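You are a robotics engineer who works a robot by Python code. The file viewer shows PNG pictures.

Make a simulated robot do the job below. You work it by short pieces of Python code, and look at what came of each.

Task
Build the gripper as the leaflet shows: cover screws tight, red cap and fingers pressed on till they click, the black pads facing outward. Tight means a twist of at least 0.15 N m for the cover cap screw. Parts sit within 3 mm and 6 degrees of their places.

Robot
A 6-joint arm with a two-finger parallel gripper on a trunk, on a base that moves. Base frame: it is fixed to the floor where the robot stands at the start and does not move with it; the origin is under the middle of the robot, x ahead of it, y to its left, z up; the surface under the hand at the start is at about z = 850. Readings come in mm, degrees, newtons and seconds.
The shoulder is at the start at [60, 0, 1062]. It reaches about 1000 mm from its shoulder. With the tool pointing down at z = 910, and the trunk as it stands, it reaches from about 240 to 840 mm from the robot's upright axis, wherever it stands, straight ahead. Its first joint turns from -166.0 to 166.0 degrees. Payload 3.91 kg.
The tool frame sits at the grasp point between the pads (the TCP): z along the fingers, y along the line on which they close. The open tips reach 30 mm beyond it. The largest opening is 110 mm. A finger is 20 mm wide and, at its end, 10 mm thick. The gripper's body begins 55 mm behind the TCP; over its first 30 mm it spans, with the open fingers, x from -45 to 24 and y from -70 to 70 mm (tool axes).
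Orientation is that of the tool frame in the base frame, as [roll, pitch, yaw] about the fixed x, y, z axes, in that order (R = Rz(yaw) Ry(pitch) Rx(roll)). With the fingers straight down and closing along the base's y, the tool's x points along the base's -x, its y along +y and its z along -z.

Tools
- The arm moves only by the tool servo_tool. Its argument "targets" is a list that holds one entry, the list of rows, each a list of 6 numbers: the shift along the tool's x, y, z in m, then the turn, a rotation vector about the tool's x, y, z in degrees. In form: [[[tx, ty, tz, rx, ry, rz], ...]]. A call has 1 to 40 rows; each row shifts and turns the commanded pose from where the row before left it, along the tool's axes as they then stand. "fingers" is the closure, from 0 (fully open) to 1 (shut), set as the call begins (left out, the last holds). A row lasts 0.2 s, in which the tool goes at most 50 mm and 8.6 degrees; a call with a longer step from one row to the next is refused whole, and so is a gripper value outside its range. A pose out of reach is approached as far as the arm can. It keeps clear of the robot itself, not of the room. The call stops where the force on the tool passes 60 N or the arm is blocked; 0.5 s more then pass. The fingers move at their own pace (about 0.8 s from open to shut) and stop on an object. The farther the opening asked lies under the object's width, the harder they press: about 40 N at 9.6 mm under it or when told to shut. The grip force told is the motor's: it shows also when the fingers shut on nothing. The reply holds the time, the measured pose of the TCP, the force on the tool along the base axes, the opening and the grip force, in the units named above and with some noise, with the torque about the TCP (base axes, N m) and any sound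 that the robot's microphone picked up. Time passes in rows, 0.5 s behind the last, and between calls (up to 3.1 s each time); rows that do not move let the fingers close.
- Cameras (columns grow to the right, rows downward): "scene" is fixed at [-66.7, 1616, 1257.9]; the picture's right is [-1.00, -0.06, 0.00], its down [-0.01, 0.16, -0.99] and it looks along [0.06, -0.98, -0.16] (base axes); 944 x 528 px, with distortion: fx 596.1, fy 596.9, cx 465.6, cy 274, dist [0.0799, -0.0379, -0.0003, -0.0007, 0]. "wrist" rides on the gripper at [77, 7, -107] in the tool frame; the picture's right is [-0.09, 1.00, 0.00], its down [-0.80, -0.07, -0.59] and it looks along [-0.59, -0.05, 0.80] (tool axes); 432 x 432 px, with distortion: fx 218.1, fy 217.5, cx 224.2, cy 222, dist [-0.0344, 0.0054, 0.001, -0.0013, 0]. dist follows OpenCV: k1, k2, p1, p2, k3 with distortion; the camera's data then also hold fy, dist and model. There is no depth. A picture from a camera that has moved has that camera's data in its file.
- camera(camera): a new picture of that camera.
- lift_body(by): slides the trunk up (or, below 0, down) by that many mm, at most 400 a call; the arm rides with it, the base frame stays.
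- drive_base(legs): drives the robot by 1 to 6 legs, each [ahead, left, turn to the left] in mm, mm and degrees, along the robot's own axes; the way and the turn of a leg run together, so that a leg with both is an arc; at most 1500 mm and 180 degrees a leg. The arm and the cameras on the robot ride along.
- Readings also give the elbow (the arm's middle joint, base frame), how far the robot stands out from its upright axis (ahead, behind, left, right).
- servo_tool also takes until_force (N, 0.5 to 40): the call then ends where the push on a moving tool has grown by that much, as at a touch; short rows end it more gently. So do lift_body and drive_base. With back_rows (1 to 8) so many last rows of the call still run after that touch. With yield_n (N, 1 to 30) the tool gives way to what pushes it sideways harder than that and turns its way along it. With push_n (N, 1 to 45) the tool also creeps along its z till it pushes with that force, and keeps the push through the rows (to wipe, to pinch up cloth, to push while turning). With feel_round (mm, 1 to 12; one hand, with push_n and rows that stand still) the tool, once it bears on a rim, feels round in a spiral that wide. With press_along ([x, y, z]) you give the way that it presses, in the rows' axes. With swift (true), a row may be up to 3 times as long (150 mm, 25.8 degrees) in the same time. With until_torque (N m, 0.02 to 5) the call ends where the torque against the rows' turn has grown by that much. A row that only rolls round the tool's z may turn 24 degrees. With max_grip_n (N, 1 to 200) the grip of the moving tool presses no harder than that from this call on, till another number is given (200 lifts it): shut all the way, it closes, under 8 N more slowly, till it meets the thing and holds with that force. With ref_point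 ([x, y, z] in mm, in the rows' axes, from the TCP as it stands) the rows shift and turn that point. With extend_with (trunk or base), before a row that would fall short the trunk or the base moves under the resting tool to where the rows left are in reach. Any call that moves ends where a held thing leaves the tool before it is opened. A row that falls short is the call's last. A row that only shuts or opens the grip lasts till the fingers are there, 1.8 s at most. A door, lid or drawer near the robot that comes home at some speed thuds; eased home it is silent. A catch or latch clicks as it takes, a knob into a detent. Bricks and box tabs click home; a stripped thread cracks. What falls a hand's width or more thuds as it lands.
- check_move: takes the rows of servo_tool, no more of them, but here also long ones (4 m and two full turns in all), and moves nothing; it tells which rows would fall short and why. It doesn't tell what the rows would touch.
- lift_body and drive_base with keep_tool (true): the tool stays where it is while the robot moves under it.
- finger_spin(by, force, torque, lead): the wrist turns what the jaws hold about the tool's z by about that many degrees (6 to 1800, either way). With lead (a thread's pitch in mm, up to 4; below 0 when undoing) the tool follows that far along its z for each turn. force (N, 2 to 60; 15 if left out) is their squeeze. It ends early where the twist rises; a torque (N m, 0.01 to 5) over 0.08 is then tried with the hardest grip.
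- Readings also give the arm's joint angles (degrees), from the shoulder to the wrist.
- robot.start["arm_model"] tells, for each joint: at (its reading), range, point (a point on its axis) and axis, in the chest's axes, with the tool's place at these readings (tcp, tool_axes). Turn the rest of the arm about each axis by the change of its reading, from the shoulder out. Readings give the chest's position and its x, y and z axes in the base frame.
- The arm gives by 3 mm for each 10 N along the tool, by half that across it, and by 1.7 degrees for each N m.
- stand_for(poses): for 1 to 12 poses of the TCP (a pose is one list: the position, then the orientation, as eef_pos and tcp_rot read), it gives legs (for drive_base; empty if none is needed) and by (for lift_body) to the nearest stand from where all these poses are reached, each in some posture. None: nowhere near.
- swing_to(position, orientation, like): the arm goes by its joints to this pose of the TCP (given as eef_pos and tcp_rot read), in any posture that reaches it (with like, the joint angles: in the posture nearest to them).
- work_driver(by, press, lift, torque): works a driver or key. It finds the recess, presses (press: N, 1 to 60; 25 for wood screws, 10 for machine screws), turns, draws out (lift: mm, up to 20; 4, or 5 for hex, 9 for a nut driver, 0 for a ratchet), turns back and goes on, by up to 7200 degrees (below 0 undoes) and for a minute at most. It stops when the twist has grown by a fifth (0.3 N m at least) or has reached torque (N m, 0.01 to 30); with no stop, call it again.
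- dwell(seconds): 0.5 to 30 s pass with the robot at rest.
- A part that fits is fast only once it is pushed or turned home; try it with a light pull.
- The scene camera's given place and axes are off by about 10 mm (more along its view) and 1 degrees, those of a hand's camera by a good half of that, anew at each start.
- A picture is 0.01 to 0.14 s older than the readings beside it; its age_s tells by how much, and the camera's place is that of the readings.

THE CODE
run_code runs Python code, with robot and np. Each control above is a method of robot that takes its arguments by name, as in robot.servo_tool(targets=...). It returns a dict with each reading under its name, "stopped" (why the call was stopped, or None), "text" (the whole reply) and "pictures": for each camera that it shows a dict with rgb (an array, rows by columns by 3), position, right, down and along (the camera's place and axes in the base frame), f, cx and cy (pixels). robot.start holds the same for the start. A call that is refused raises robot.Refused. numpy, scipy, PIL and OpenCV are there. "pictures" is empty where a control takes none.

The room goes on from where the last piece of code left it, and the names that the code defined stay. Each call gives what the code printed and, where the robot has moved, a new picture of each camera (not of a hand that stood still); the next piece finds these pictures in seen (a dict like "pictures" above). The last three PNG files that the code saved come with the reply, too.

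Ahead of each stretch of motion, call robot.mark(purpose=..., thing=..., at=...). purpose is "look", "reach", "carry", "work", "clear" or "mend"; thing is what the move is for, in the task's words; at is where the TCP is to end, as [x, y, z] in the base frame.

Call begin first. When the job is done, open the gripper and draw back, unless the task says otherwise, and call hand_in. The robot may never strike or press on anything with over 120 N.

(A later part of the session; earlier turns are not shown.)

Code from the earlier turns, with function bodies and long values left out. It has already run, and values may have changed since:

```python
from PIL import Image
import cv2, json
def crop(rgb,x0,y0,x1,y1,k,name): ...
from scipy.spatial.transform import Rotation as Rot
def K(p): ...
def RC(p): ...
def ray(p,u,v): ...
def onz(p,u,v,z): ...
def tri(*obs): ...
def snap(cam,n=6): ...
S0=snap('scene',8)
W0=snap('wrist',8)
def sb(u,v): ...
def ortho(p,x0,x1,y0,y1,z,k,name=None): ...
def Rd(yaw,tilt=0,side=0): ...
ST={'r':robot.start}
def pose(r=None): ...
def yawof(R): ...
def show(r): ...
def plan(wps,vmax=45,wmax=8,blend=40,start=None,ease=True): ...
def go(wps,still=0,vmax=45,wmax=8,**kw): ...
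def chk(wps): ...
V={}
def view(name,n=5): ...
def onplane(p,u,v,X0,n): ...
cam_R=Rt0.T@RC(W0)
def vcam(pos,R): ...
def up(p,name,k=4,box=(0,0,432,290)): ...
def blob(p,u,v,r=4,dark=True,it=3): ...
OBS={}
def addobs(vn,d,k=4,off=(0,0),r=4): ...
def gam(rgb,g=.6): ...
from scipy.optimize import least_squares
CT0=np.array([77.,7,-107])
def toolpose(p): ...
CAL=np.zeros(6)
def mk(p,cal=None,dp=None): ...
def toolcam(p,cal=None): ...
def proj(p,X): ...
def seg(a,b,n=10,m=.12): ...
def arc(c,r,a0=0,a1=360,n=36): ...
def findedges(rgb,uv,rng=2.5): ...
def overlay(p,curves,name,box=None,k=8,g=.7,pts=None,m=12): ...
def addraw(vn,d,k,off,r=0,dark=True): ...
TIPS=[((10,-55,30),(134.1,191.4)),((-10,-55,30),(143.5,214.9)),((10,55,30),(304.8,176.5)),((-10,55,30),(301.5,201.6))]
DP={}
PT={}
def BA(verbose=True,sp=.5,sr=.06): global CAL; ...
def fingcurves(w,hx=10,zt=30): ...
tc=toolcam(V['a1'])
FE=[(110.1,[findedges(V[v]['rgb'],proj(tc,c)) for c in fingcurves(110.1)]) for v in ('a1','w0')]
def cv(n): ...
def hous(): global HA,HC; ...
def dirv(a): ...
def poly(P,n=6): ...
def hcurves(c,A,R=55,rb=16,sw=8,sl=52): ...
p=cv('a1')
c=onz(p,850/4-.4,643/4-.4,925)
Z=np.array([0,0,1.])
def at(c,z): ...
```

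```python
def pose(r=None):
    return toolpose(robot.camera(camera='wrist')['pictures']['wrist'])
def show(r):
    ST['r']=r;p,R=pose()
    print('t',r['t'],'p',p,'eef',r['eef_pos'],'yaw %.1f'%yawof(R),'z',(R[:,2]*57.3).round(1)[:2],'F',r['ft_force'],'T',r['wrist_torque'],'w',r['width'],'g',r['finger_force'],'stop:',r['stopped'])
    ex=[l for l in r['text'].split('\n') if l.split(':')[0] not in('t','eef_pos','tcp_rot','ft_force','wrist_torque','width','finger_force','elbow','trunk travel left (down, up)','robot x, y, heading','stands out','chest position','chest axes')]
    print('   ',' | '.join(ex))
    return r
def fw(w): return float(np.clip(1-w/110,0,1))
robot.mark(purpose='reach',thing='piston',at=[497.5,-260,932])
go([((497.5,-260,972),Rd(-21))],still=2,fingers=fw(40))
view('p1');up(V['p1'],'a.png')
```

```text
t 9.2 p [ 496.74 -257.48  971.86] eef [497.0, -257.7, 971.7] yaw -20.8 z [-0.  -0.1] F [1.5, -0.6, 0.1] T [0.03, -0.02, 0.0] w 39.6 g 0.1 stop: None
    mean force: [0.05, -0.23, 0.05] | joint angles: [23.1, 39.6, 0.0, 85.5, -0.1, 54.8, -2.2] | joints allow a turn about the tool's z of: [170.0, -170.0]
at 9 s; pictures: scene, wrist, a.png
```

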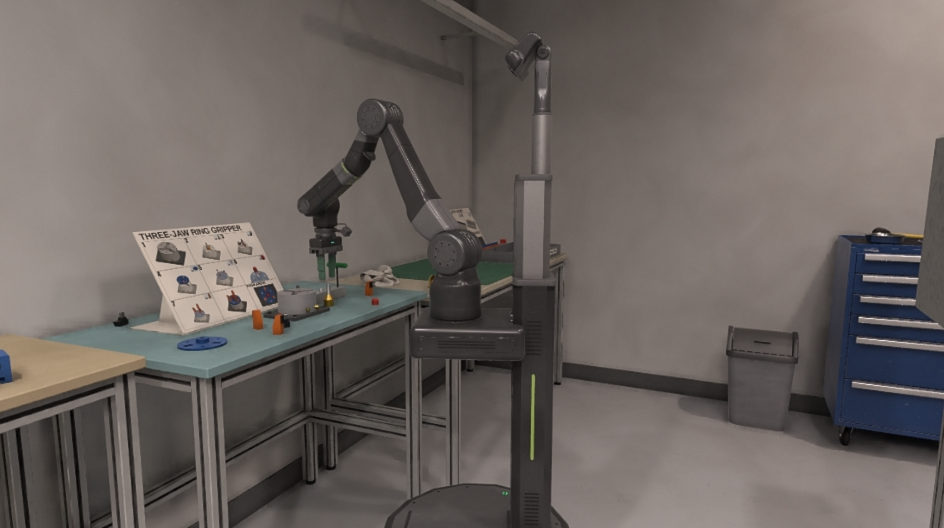

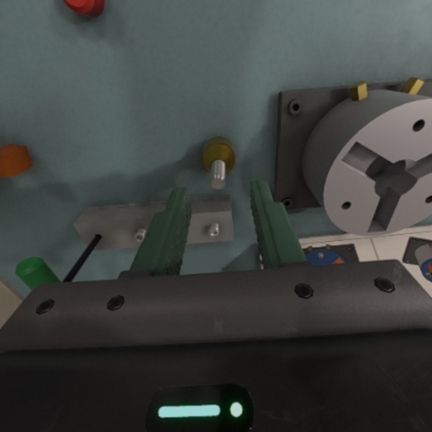

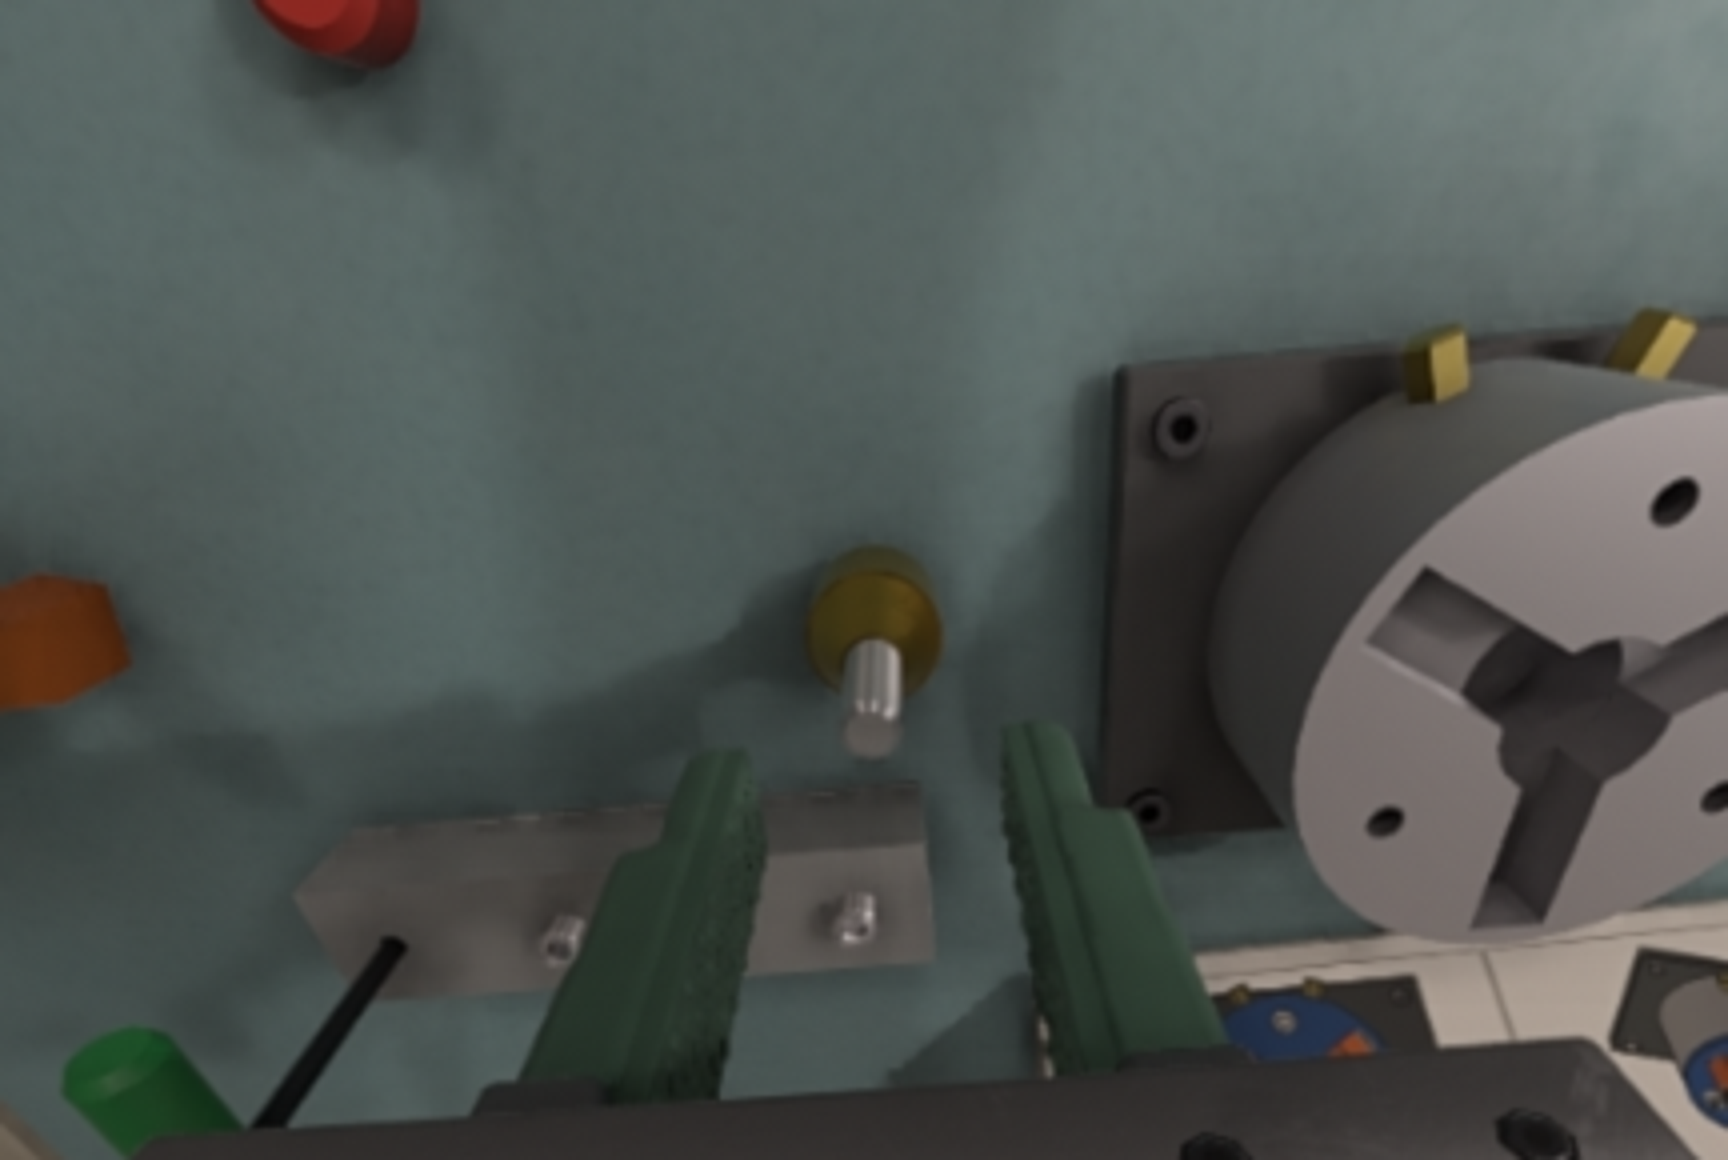

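```python
addobs('p1',dict(h0=(1674,501,8),hR=(1385,820,7),b1=(1183,427,4.5),b3=(1149,811,3.2)))
addraw('p1',dict(l0=(1284,1022)),4,(0,0),4,False);addraw('p1',dict(rod=(872,733),sA=(856,926),sC=(560,947)),4,(0,0))
addraw('a1',dict(rod=(305,580)),14,(191,120));addobs('a1',dict(sA=(837,791,2.2),sB=(735,797,2.2),sC=(635,803,2.2)))
addobs('p1',dict(sA=(856,926,2.8),sC=(560,947,2.8)))
BA();hous()
def fitcurves(views,fn,x0,prior,rng=(3,2,1.5),name=None,k=None):
    x0=np.array(x0,float);x=x0.copy()
    for r in rng:
        E=[[findedges(p['rgb'],proj(p,c),r) for c in fn(x,p)] for p in views]
        def f(x): return np.concatenate([((proj(p,c)-e)*n).sum(1)*ok/.3 for p,Ep in zip(views,E) for c,(e,n,ok) in zip(fn(x,p),Ep)]+[(x-x0)/prior])
        s=least_squares(f,x,loss='cauchy',f_scale=1.5);x=s.x
    sd=np.sqrt(np.diag(np.linalg.pinv(s.jac.T@s.jac)));print('fit',x,'sd',sd,'med px %.2f'%(np.median(abs(s.fun[s.fun!=0]))*.3))
    if name: overlay(views[0],fn(x,views[0]),name,pts=np.vstack([e[ok] for e,n,ok in E[0]]))
    return x
def azim(p,c): d=p['position']-c;return np.degrees(np.arctan2(d[1],d[0]))
def sides(p,c,r,z0,z1,n=8):
    d=(p['position']-c)[:2];a=azim(p,c);b=np.degrees(np.arccos(min(1,r/np.linalg.norm(d))))
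    return [seg(at(c,z0)+r*dirv(a+s*b),at(c,z1)+r*dirv(a+s*b),n) for s in(1,-1)]
def pist(x,p):
    c=np.array([x[0],x[1],0]);a=azim(p,c)
    return [arc(at(c,x[2]),x[3],a-125,a-50,12),arc(at(c,x[2]),x[3],a+50,a+125,12),arc(at(c,x[2]),x[3],a-40,a+40,12),arc(at(c,x[4]),x[5],a+90,a+270,14),arc(at(c,850),x[3],a-50,a+50,10)]
xp=fitcurves([cv('p1'),cv('a1')],pist,[497.5,-260,870,15.5,922,5],[3,3,3,1,3,.5],name='a.png')
```

```text
CAL [-5.26  1.83  9.21 -0.44  0.11  0.41 -0.48 -0.97] sd [0.31 0.24 0.74 0.07 0.16 0.07 0.08 0.69] rms px 0.09269216013779315 0.30965073974001095
  a1 [-0.3  -0.22  0.44 -0.02 -0.01  0.02]
  a2 [ 0.58  0.44  0.12  0.02 -0.03 -0.  ]
  leaf [-0.98  0.01 -0.69  0.02  0.05 -0.02]
  p1 [ 0.31 -0.23 -0.18 -0.01 -0.   -0.01]
  w0 [ 0.19  0.02  0.23 -0.01 -0.02  0.  ]
  h0 [ 518.68 -120.7   918.8 ]
  hR [ 561.94 -174.68  919.08]
  hL [ 586.91 -110.09  918.95]
  b1 [ 486.81 -181.19  864.66]
  b2 [535.71 -54.58 865.06]
  b3 [ 576.65 -216.1   864.31]
  l0 [ 662.44 -200.    875.14]
  l1 [ 671.44 -223.5   903.49]
  l2 [ 683.98 -187.63  903.69]
  lc [ 672.53 -203.67  894.11]
  lq [ 673.73 -250.1   922.75]
  lg [ 673.83 -274.09  935.17]
  lLb [720.06  -6.86 861.8 ]
  lR [ 625.95 -267.2   853.71]
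  rod [ 497.8  -260.13  918.71]
  sA [ 558.54 -295.53  891.8 ]
  sC [ 527.16 -369.21  893.97]
HC [ 555.84 -135.16  918.94] HA -21.19749326047912 [39.88 39.99 39.92]
fit [ 496.8  -260.    870.94   15.77  920.32    5.36] sd [0.12 0.09 0.47 0.08 0.69 0.26] med px 0.15
a.png box (189, 123, 247, 201) k 14
at 9 s; pictures: a.png
```

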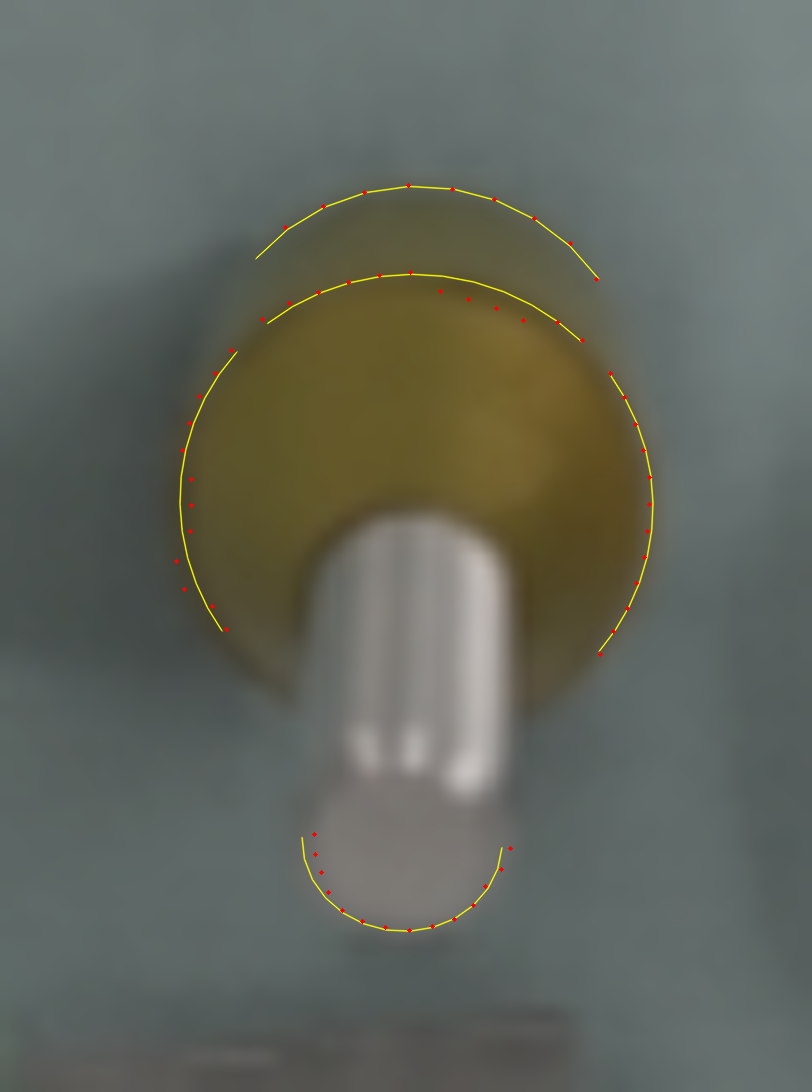

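```python
go([((496.7,-259.8,930),Rd(-21))],vmax=20,still=1)
show(robot.servo_tool(targets=[[[0.]*6]],fingers=1))
view('p2')
xp2=fitcurves([cv('p2')],lambda x,p:pist(x,p)[:3]+pist(x,p)[4:],xp,[3,3,.3,.1,.3,.1],name='a.png')
```

```text
t 10.9 p [ 496.83 -260.45  930.74] eef [497.8, -259.5, 930.6] yaw -20.9 z [ 0.1 -0.1] F [0.6, -0.8, 0.3] T [-0.01, -0.03, 0.03] w 39.6 g 0.0 stop: None
    joint angles: [23.3, 43.6, 0.0, 86.7, -0.1, 49.6, -2.4] | joints allow a turn about the tool's z of: [170.0, -170.0]
t 11.6 p [ 497.87 -260.21  930.46] eef [497.9, -259.4, 930.7] yaw -21.3 z [-0.1 -0.1] F [0.0, -0.4, -0.6] T [-0.02, 0.03, -0.02] w 11.2 g 40.9 stop: None
    mean force: [-0.05, -0.14, 0.02] | joint angles: [23.3, 43.6, 0.0, 86.6, -0.1, 49.7, -1.9] | joints allow a turn about the tool's z of: [170.0, -170.0]
fit [ 496.88 -259.99  871.02   15.76  920.32    5.36] sd [0.1  0.09 0.25 0.07 0.3  0.1 ] med px 0.10
a.png box (187, 135, 252, 198) k 14
at 12 s; pictures: scene, wrist, a.png
```

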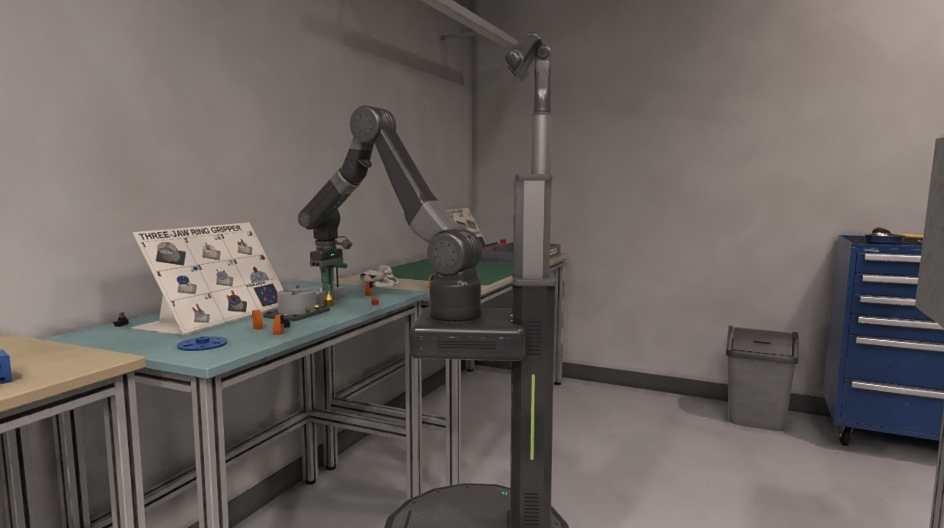

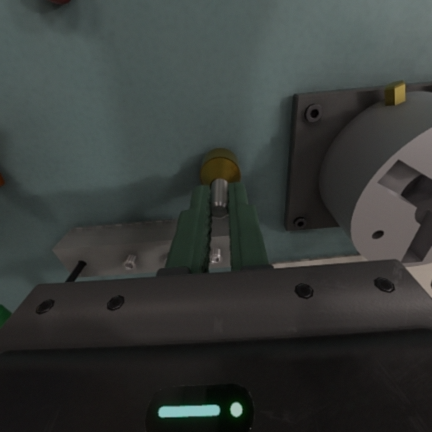

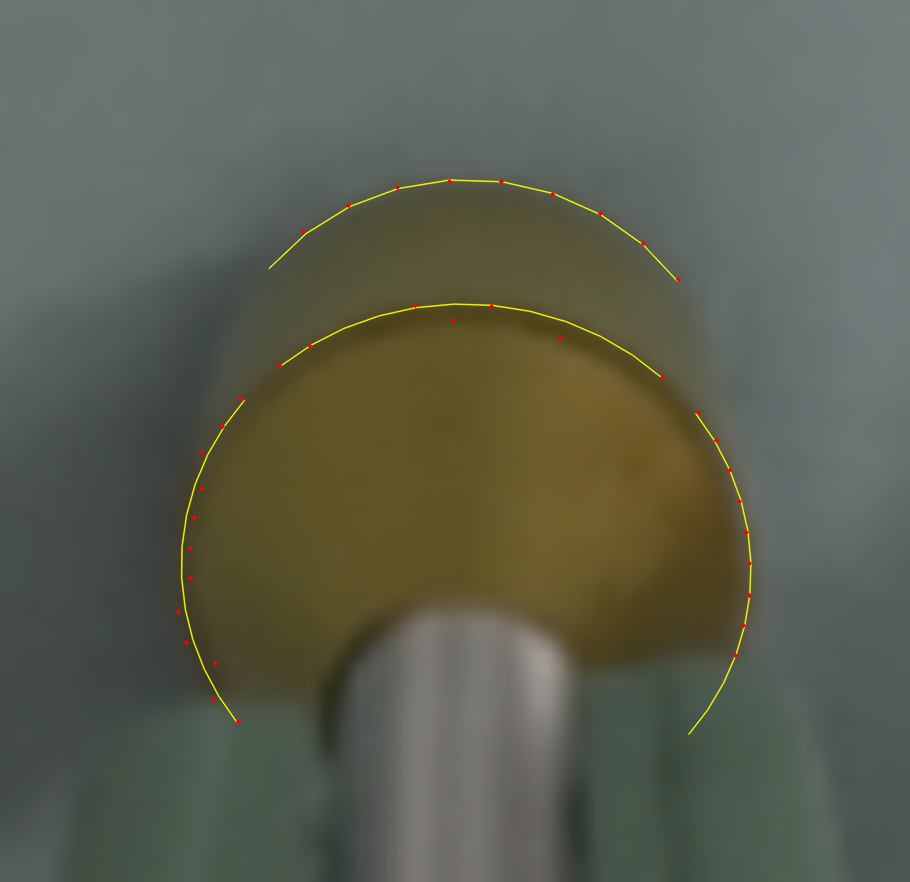

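```python
def intool(p,X): t,R=p['tool'];return R.T@(np.array(X,float)-t)
gp=intool(cv('p2'),at(xp2,850));print(gp)
R=Rd(-21);T=at(HC,925)-R@gp
robot.mark(purpose='carry',thing='piston',at=[float(x) for x in T-[0,0,45]])
p,_=pose()
go([(p+[0,0,25],R,25),(at(p+.25*(T-p),1012),R),(at(p+.6*(T-p),1022),R),(T+[0,0,8],R),(T,R,10)],still=2)
view('p3');up(V['p3'],'a.png',8,(130,80,310,260))
```

```text
[ 0.95 -0.01 80.46]
t 13.7 p [ 556.27 -139.21 1002.91] eef [556.5, -137.8, 1002.2] yaw -20.8 z [0.3 0. ] F [-0.5, -0.2, -2.8] T [-0.01, -0.01, -0.03] w 11.2 g 40.0 stop: None
    mean force: [-0.19, 0.07, -2.14] | joint angles: [8.1, 37.5, 0.0, 82.7, 0.1, 59.4, 12.6] | joints allow a turn about the tool's z of: [160.0, -180.0]
at 14 s; pictures: scene, wrist, a.png
```

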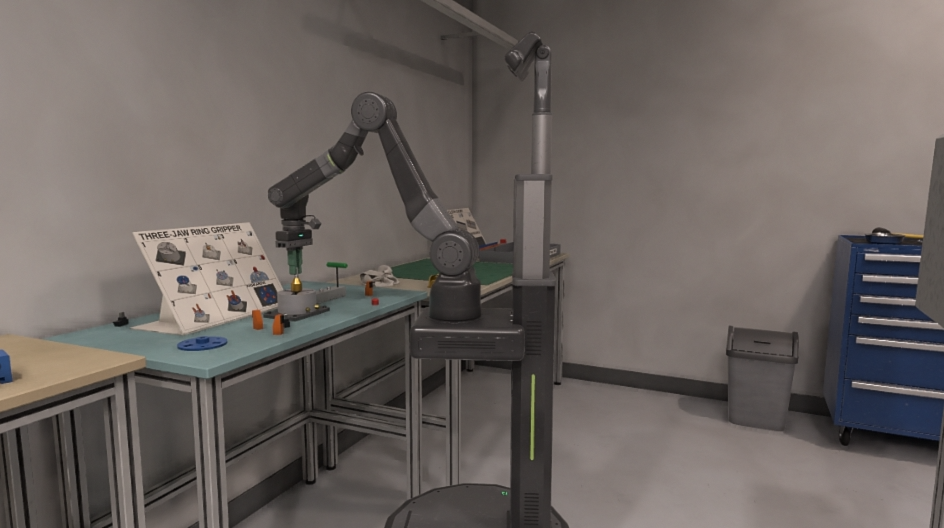

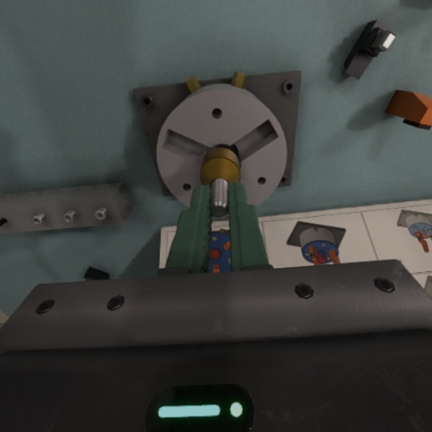

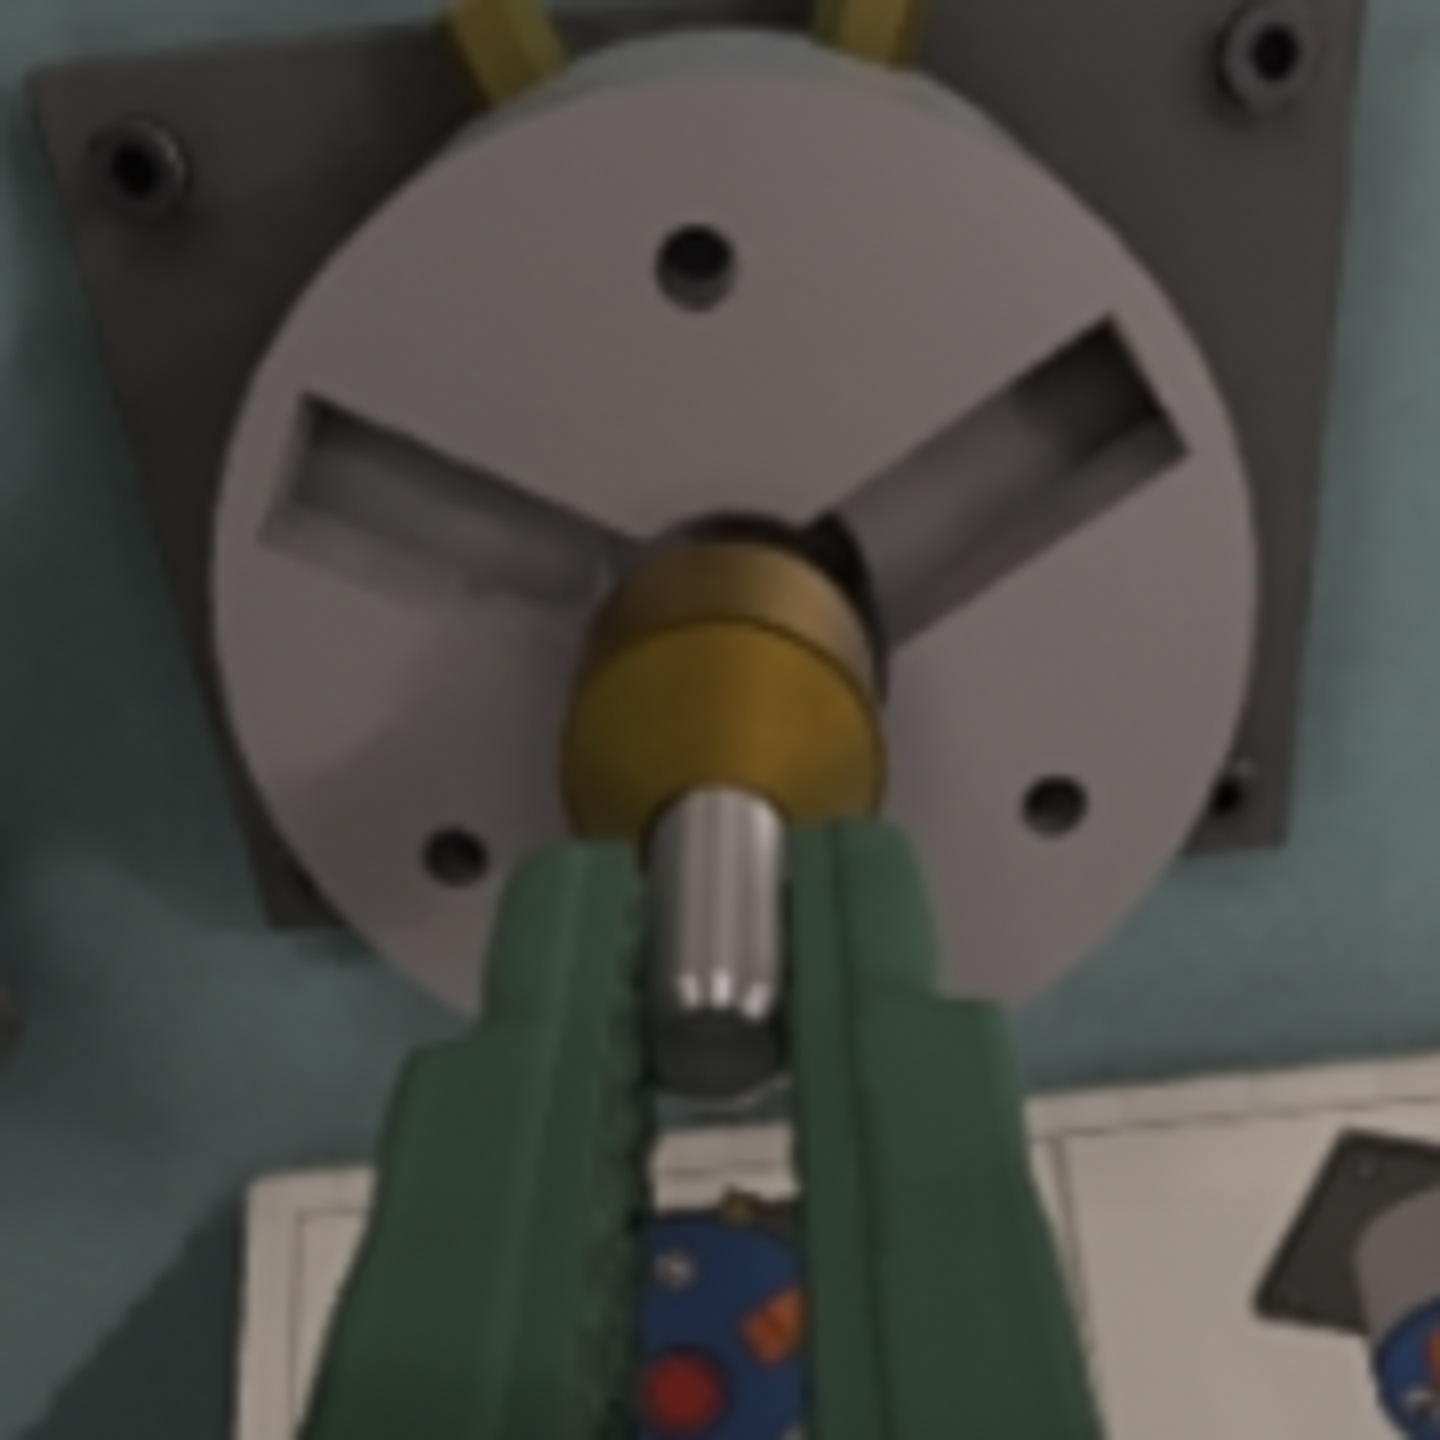

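```python
def hfit(x,p):
    c=np.array(x[:3]);A=x[3];R,sw,sl=x[4:7];cs=[arc(c,R,A+50,A+140,20),arc(c,R,A+220,A+310,20)]
    for a in(A+120,A+240):
        e,t=dirv(a),dirv(a+90);cs+=[seg(c+e*20+t*sw,c+e*sl+t*sw),seg(c+e*sl+t*sw,c+e*sl-t*sw,6,.2),seg(c+e*sl-t*sw,c+e*20-t*sw)]
    for a in(A,A+120,A+240): cs.append(arc(c-dirv(a)*40,x[7],0,340,18))
    return cs
xh=fitcurves([cv('p3')],hfit,[*HC,HA,56,7.4,50,3.3],[5,5,5,2,1,1,1,.5],name='a.png')
p=cv('p3');t,R=p['tool'];b=t+R@gp;print('base',b)
def pist2(x,p):
    c=np.array([x[0],x[1],b[2]]);a=azim(p,c)
    return [arc(c+21*Z,x[2],a-110,a-50,12),arc(c+21*Z,x[2],a+50,a+110,12),arc(c,x[2],a-50,a+50,10)]
x=fitcurves([p],pist2,[b[0],b[1],15.76],[3,3,.3],rng=(2,1.5),name='b.png')
print(xh[:2]-x[:2])
crop(gam(p['rgb'],.5),335,10,405,90,14,'c.png')
```

```text
fit [ 555.55 -137.34  918.05  -21.15   56.03    8.39   50.76    3.68] sd [0.09 0.05 0.25 0.05 0.09 0.05 0.1  0.04] med px 0.06
a.png box (143, 92, 298, 214) k 7
base [ 555.75 -138.85  922.45]
fit [ 555.82 -138.95   16.02] sd [0.11 0.07 0.06] med px 0.07
b.png box (187, 135, 252, 195) k 14
[-0.27  1.61]
at 14 s; pictures: a.png, b.png, c.png
```

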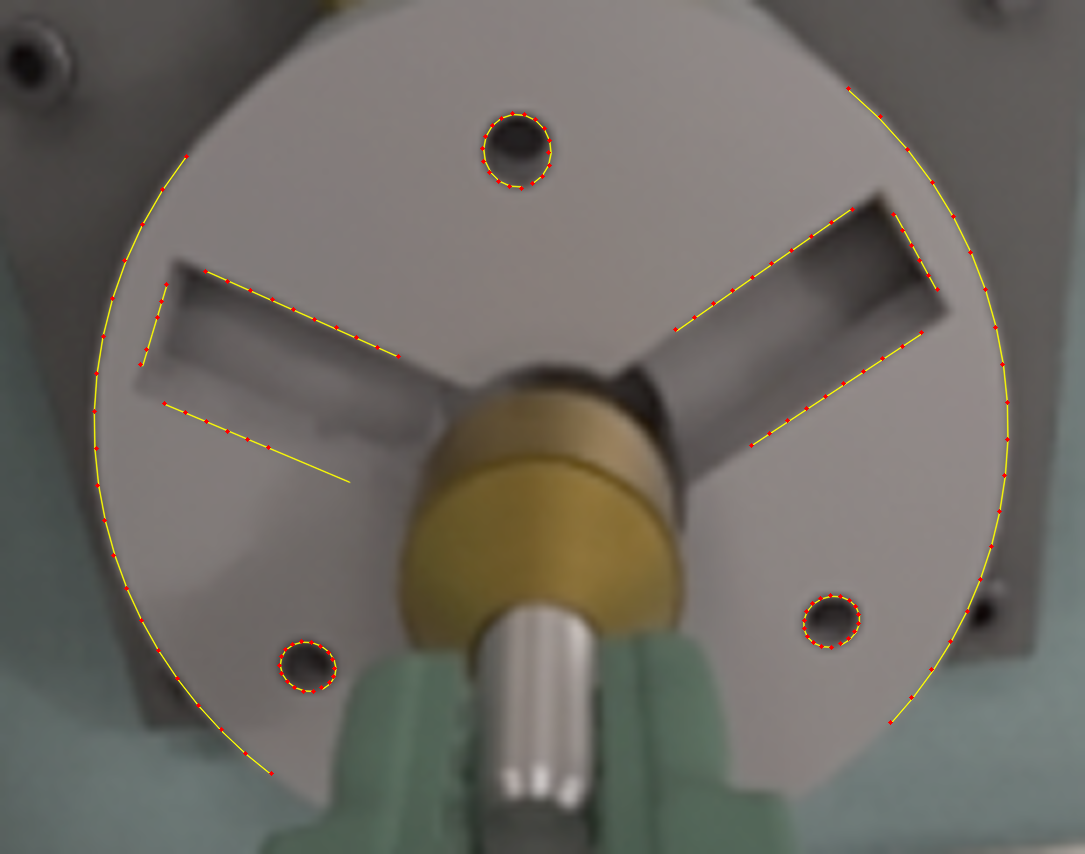

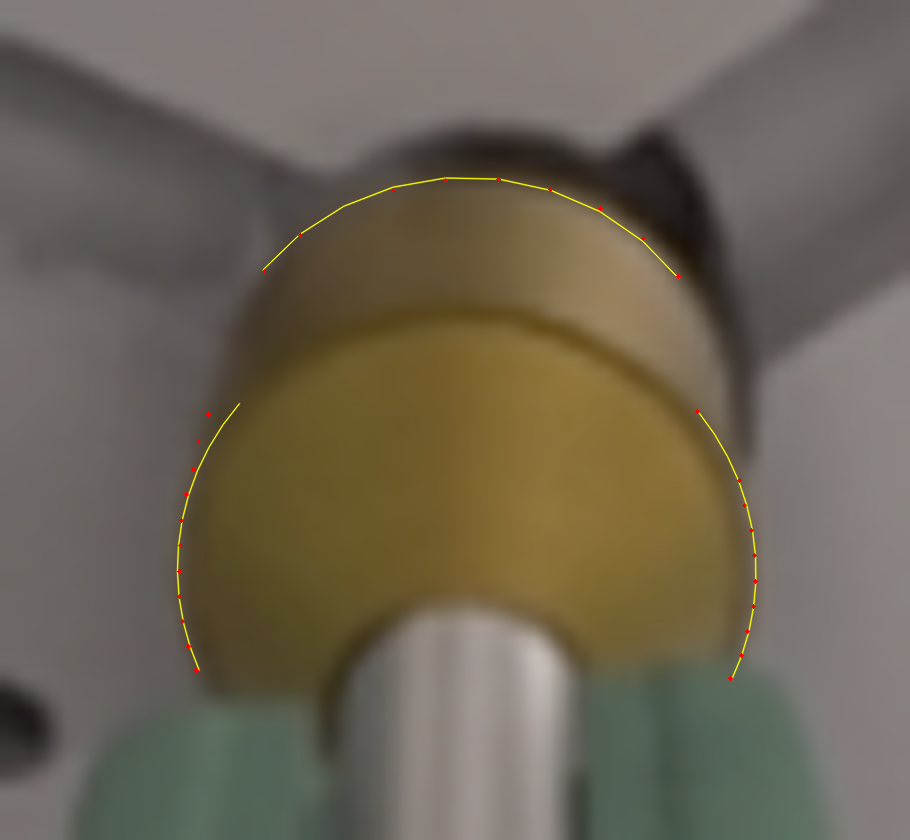

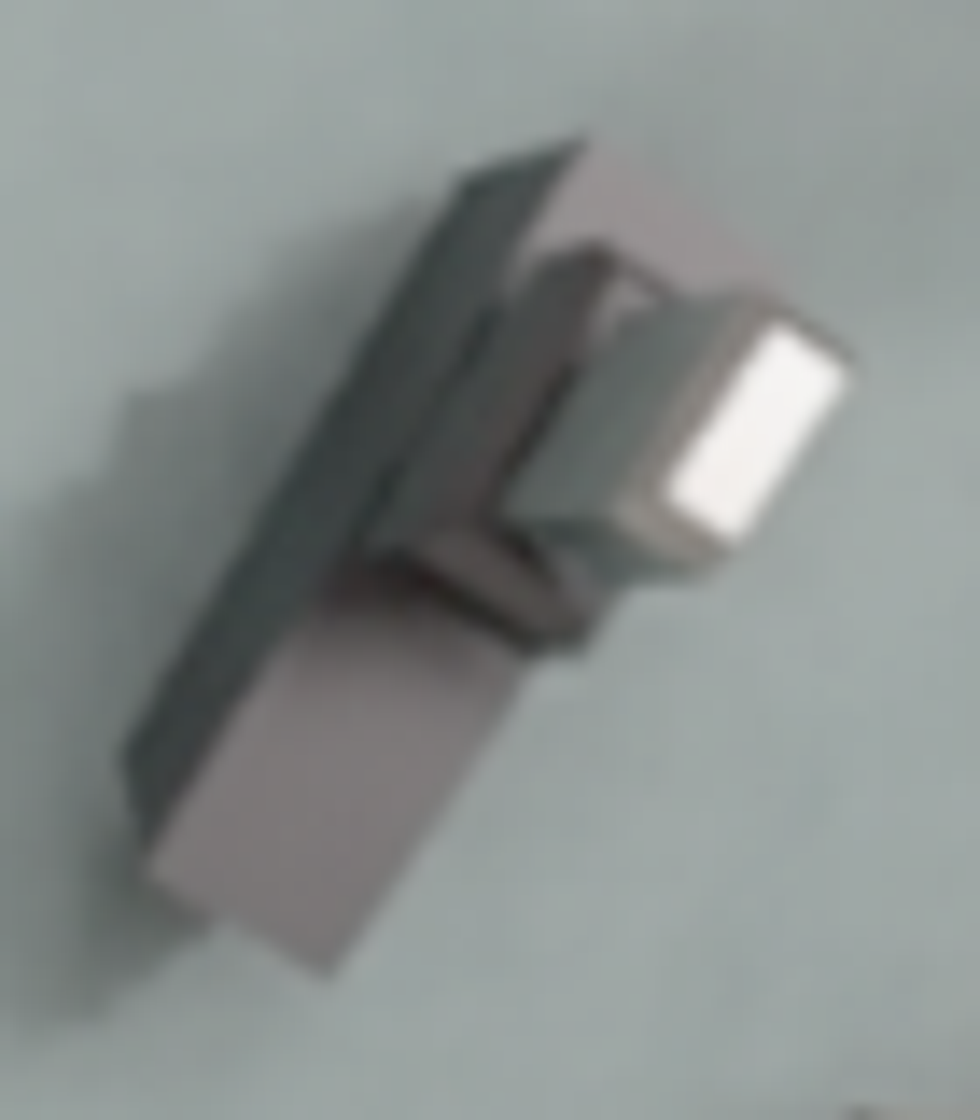

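```python
def rel(steps,still=0,**kw):
    # steps: (dx,dy,dz,n[,dyaw]) in base axes
    p,R=pose();rows=[]
    for s_ in steps:
        n=s_[3];dy=s_[4] if len(s_)>4 else 0
        for i in range(n):
            Q=Rot.from_euler('z',dy/n,degrees=True).as_matrix()@R
            rows.append([float(v) for v in list(R.T@np.array(s_[:3])/n/1000)+list(Rot.from_matrix(R.T@Q).as_rotvec(degrees=True))]);R=Q
    return show(robot.servo_tool(targets=[rows+[[0.]*6]*still],**kw))
rel([(-.3,1.6,-1,2),(0,0,-8,4),(0,0,-39,10)],until_force=7)
view('p4');up(V['p4'],'a.png',6,(110,80,330,270))
```

```text
t 17.6 p [ 556.5  -133.57  959.35] eef [555.5, -133.4, 960.7] yaw -20.8 z [ 0.4 -0.1] F [0.8, -2.4, -0.7] T [-0.13, -0.06, -0.02] w 11.2 g 40.0 stop: stopped in row 16: the force on the tool changed by as much as was asked; the commanded pose now lies on the row's line, as far along as the tool got
    joint angles: [7.8, 41.0, 0.0, 85.0, -0.1, 53.4, 13.1] | joints allow a turn about the tool's z of: [160.0, -180.0] | stopped in row 16: the force on the tool changed by as much as was asked; the commanded pose now lies on the row's line, as far along as the tool got
at 18 s; pictures: scene, wrist, a.png
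```

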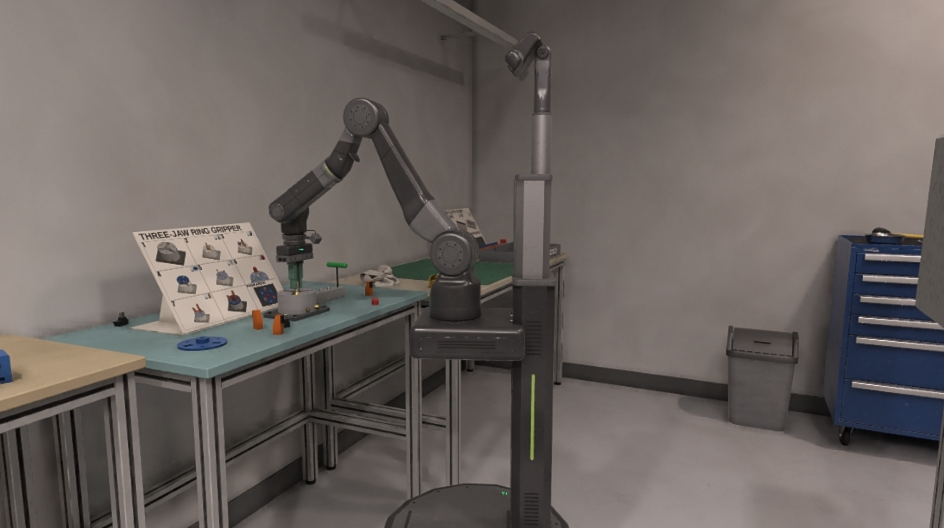

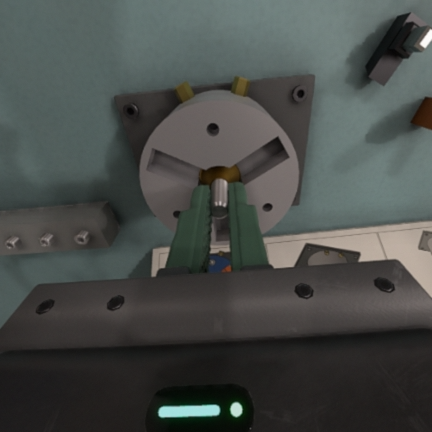

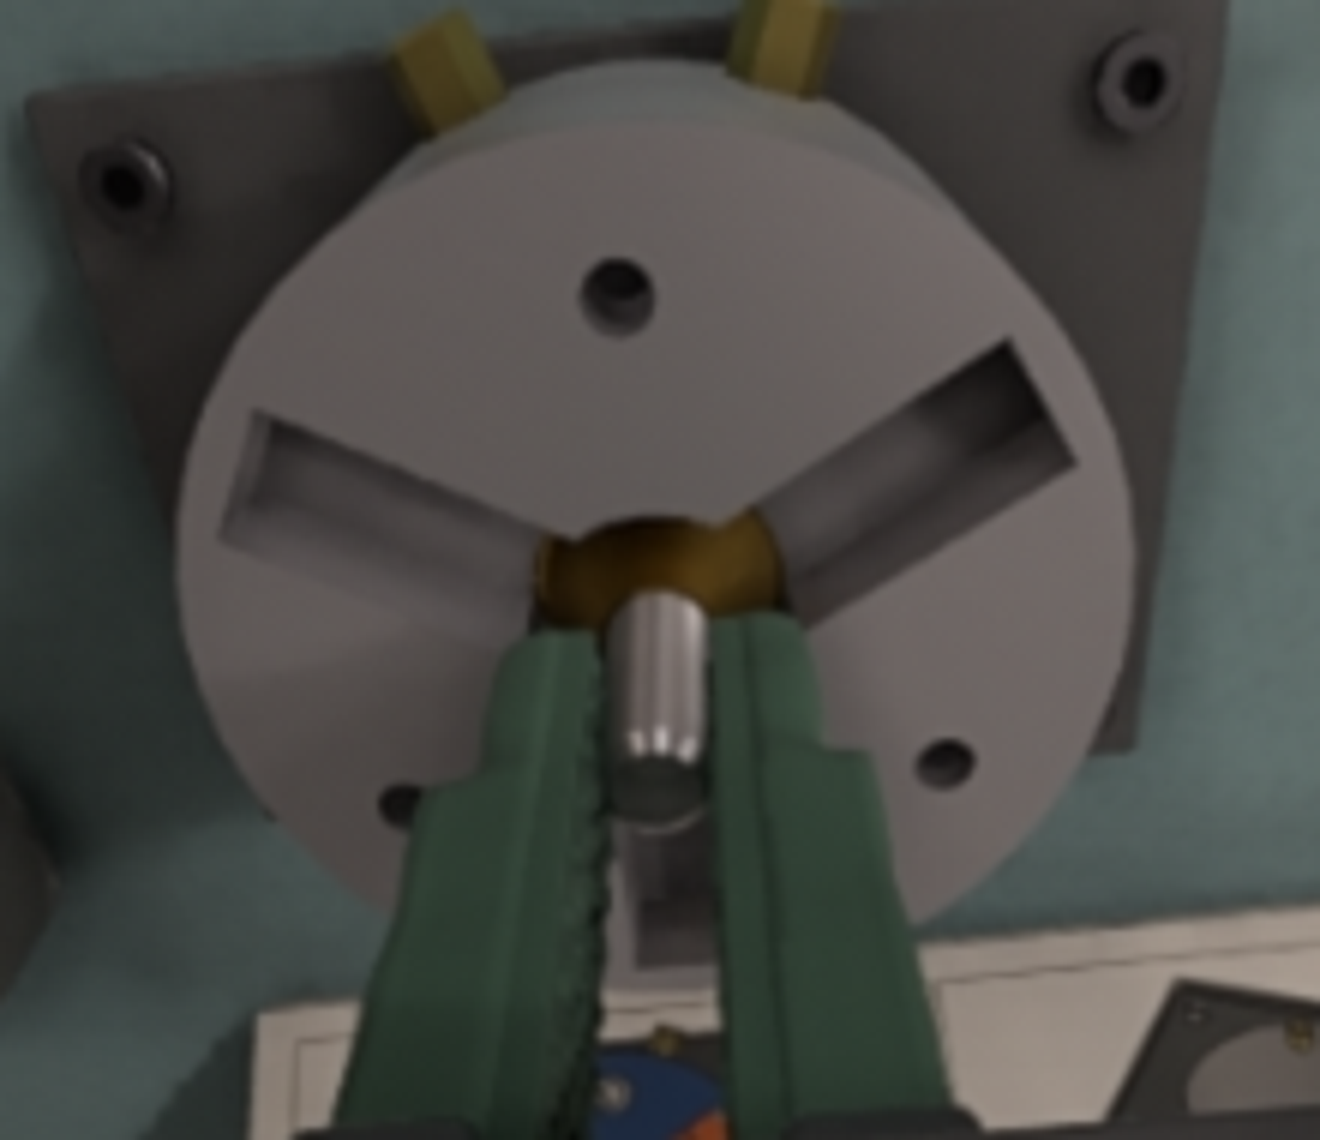

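```python
HS=xh[4:].copy()
def reghous(n,name=None,add=True):
    DP.pop(n,None);p=cv(n)
    x=fitcurves([p],hfit,[*HC,HA,*HS],[5,5,5,2,.05,.05,.05,.05],rng=(4,2.5,1.5),name=name)
    if add:
        for h,a in dict(h0=180,hR=300,hL=60).items(): OBS[(n,h)]=tuple(proj(p,x[:3]+40*dirv(x[3]+a))[0])
    return x
reghous('p3');reghous('p4')
addobs('p3',dict(b1=(133,172,4),b2=(1274,52,4)),8,(130,80));addobs('p4',dict(b1=(122,186,4.5),b2=(1143,81,4.5)),6,(110,80))
addobs('p2',dict(b1=(313,112,5),b3=(300.5,222.5,3.5),hR=(377,234.5,8)),1)
addobs('p3',dict(sA=(100.5,215,2.5),sB=(68.5,217,2.5),sC=(37.5,219.5,2.5)),1)
addraw('p3',dict(l0=(675,1267)),8,(130,80),4,False);addraw('p3',dict(lc=(683,1390)),8,(130,80))
BA(sp=1,sr=.1);hous()
crop(gam(V['p4']['rgb'],.5),357,5,432,95,12,'a.png');crop(gam(V['w0']['rgb'],.5),122,145,158,181,24,'b.png');crop(gam(S0['rgb'],.5),105,305,137,333,28,'c.png')
```

```text
fit [ 555.55 -137.34  918.05  -21.15   56.03    8.39   50.77    3.68] sd [0.06 0.04 0.15 0.05 0.04 0.03 0.04 0.03] med px 0.06
fit [ 556.66 -134.11  917.05  -21.17   56.      8.4    50.82    3.7 ] sd [0.06 0.04 0.12 0.05 0.05 0.03 0.06 0.03] med px 0.06
CAL [-5.31  1.74  9.81 -0.46  0.14  0.39 -0.46 -0.35] sd [0.33 0.3  0.58 0.09 0.17 0.08 0.08 0.53] rms px 0.0902431584146616 0.3083912595045892
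  a1 [-0.25 -0.44  0.3  -0.02  0.    0.03]
  a2 [ 0.77  0.3  -0.18  0.01 -0.02  0.  ]
  leaf [-1.26  0.07 -1.4   0.02  0.06 -0.01]
  p1 [ 0.43 -0.38 -0.85  0.04 -0.01 -0.04]
  p2 [-0.18 -0.12  0.07  0.01  0.01 -0.03]
  p3 [ 0.53  2.12  0.36 -0.06 -0.05  0.04]
  p4 [-0.49 -1.17  1.09 -0.02 -0.   -0.  ]
  w0 [ 0.31  0.11  0.44  0.02 -0.01 -0.01]
  h0 [ 518.79 -120.82  917.73]
  hR [ 562.19 -174.73  917.78]
  hL [ 587.07 -110.14  917.9 ]
  b1 [ 486.85 -181.28  863.48]
  b2 [535.68 -54.48 863.94]
  b3 [ 576.52 -216.09  863.51]
  l0 [ 662.58 -200.06  873.89]
  l1 [ 671.6  -223.53  902.26]
  l2 [ 684.09 -187.62  902.49]
  lc [ 672.66 -203.66  892.82]
  lq [ 673.94 -250.17  921.51]
  lg [ 674.07 -274.2   933.91]
  lLb [720.18  -6.66 860.67]
  lR [ 626.15 -267.32  852.39]
  rod [ 498.18 -260.42  916.72]
  sA [ 558.18 -295.38  890.92]
  sC [ 528.31 -370.94  890.29]
  sB [ 543.14 -334.59  888.7 ]
HC [ 556.02 -135.23  917.8 ] HA -21.10856949770609 [39.92 39.98 39.92]
at 18 s; pictures: a.png, b.png, c.png
```

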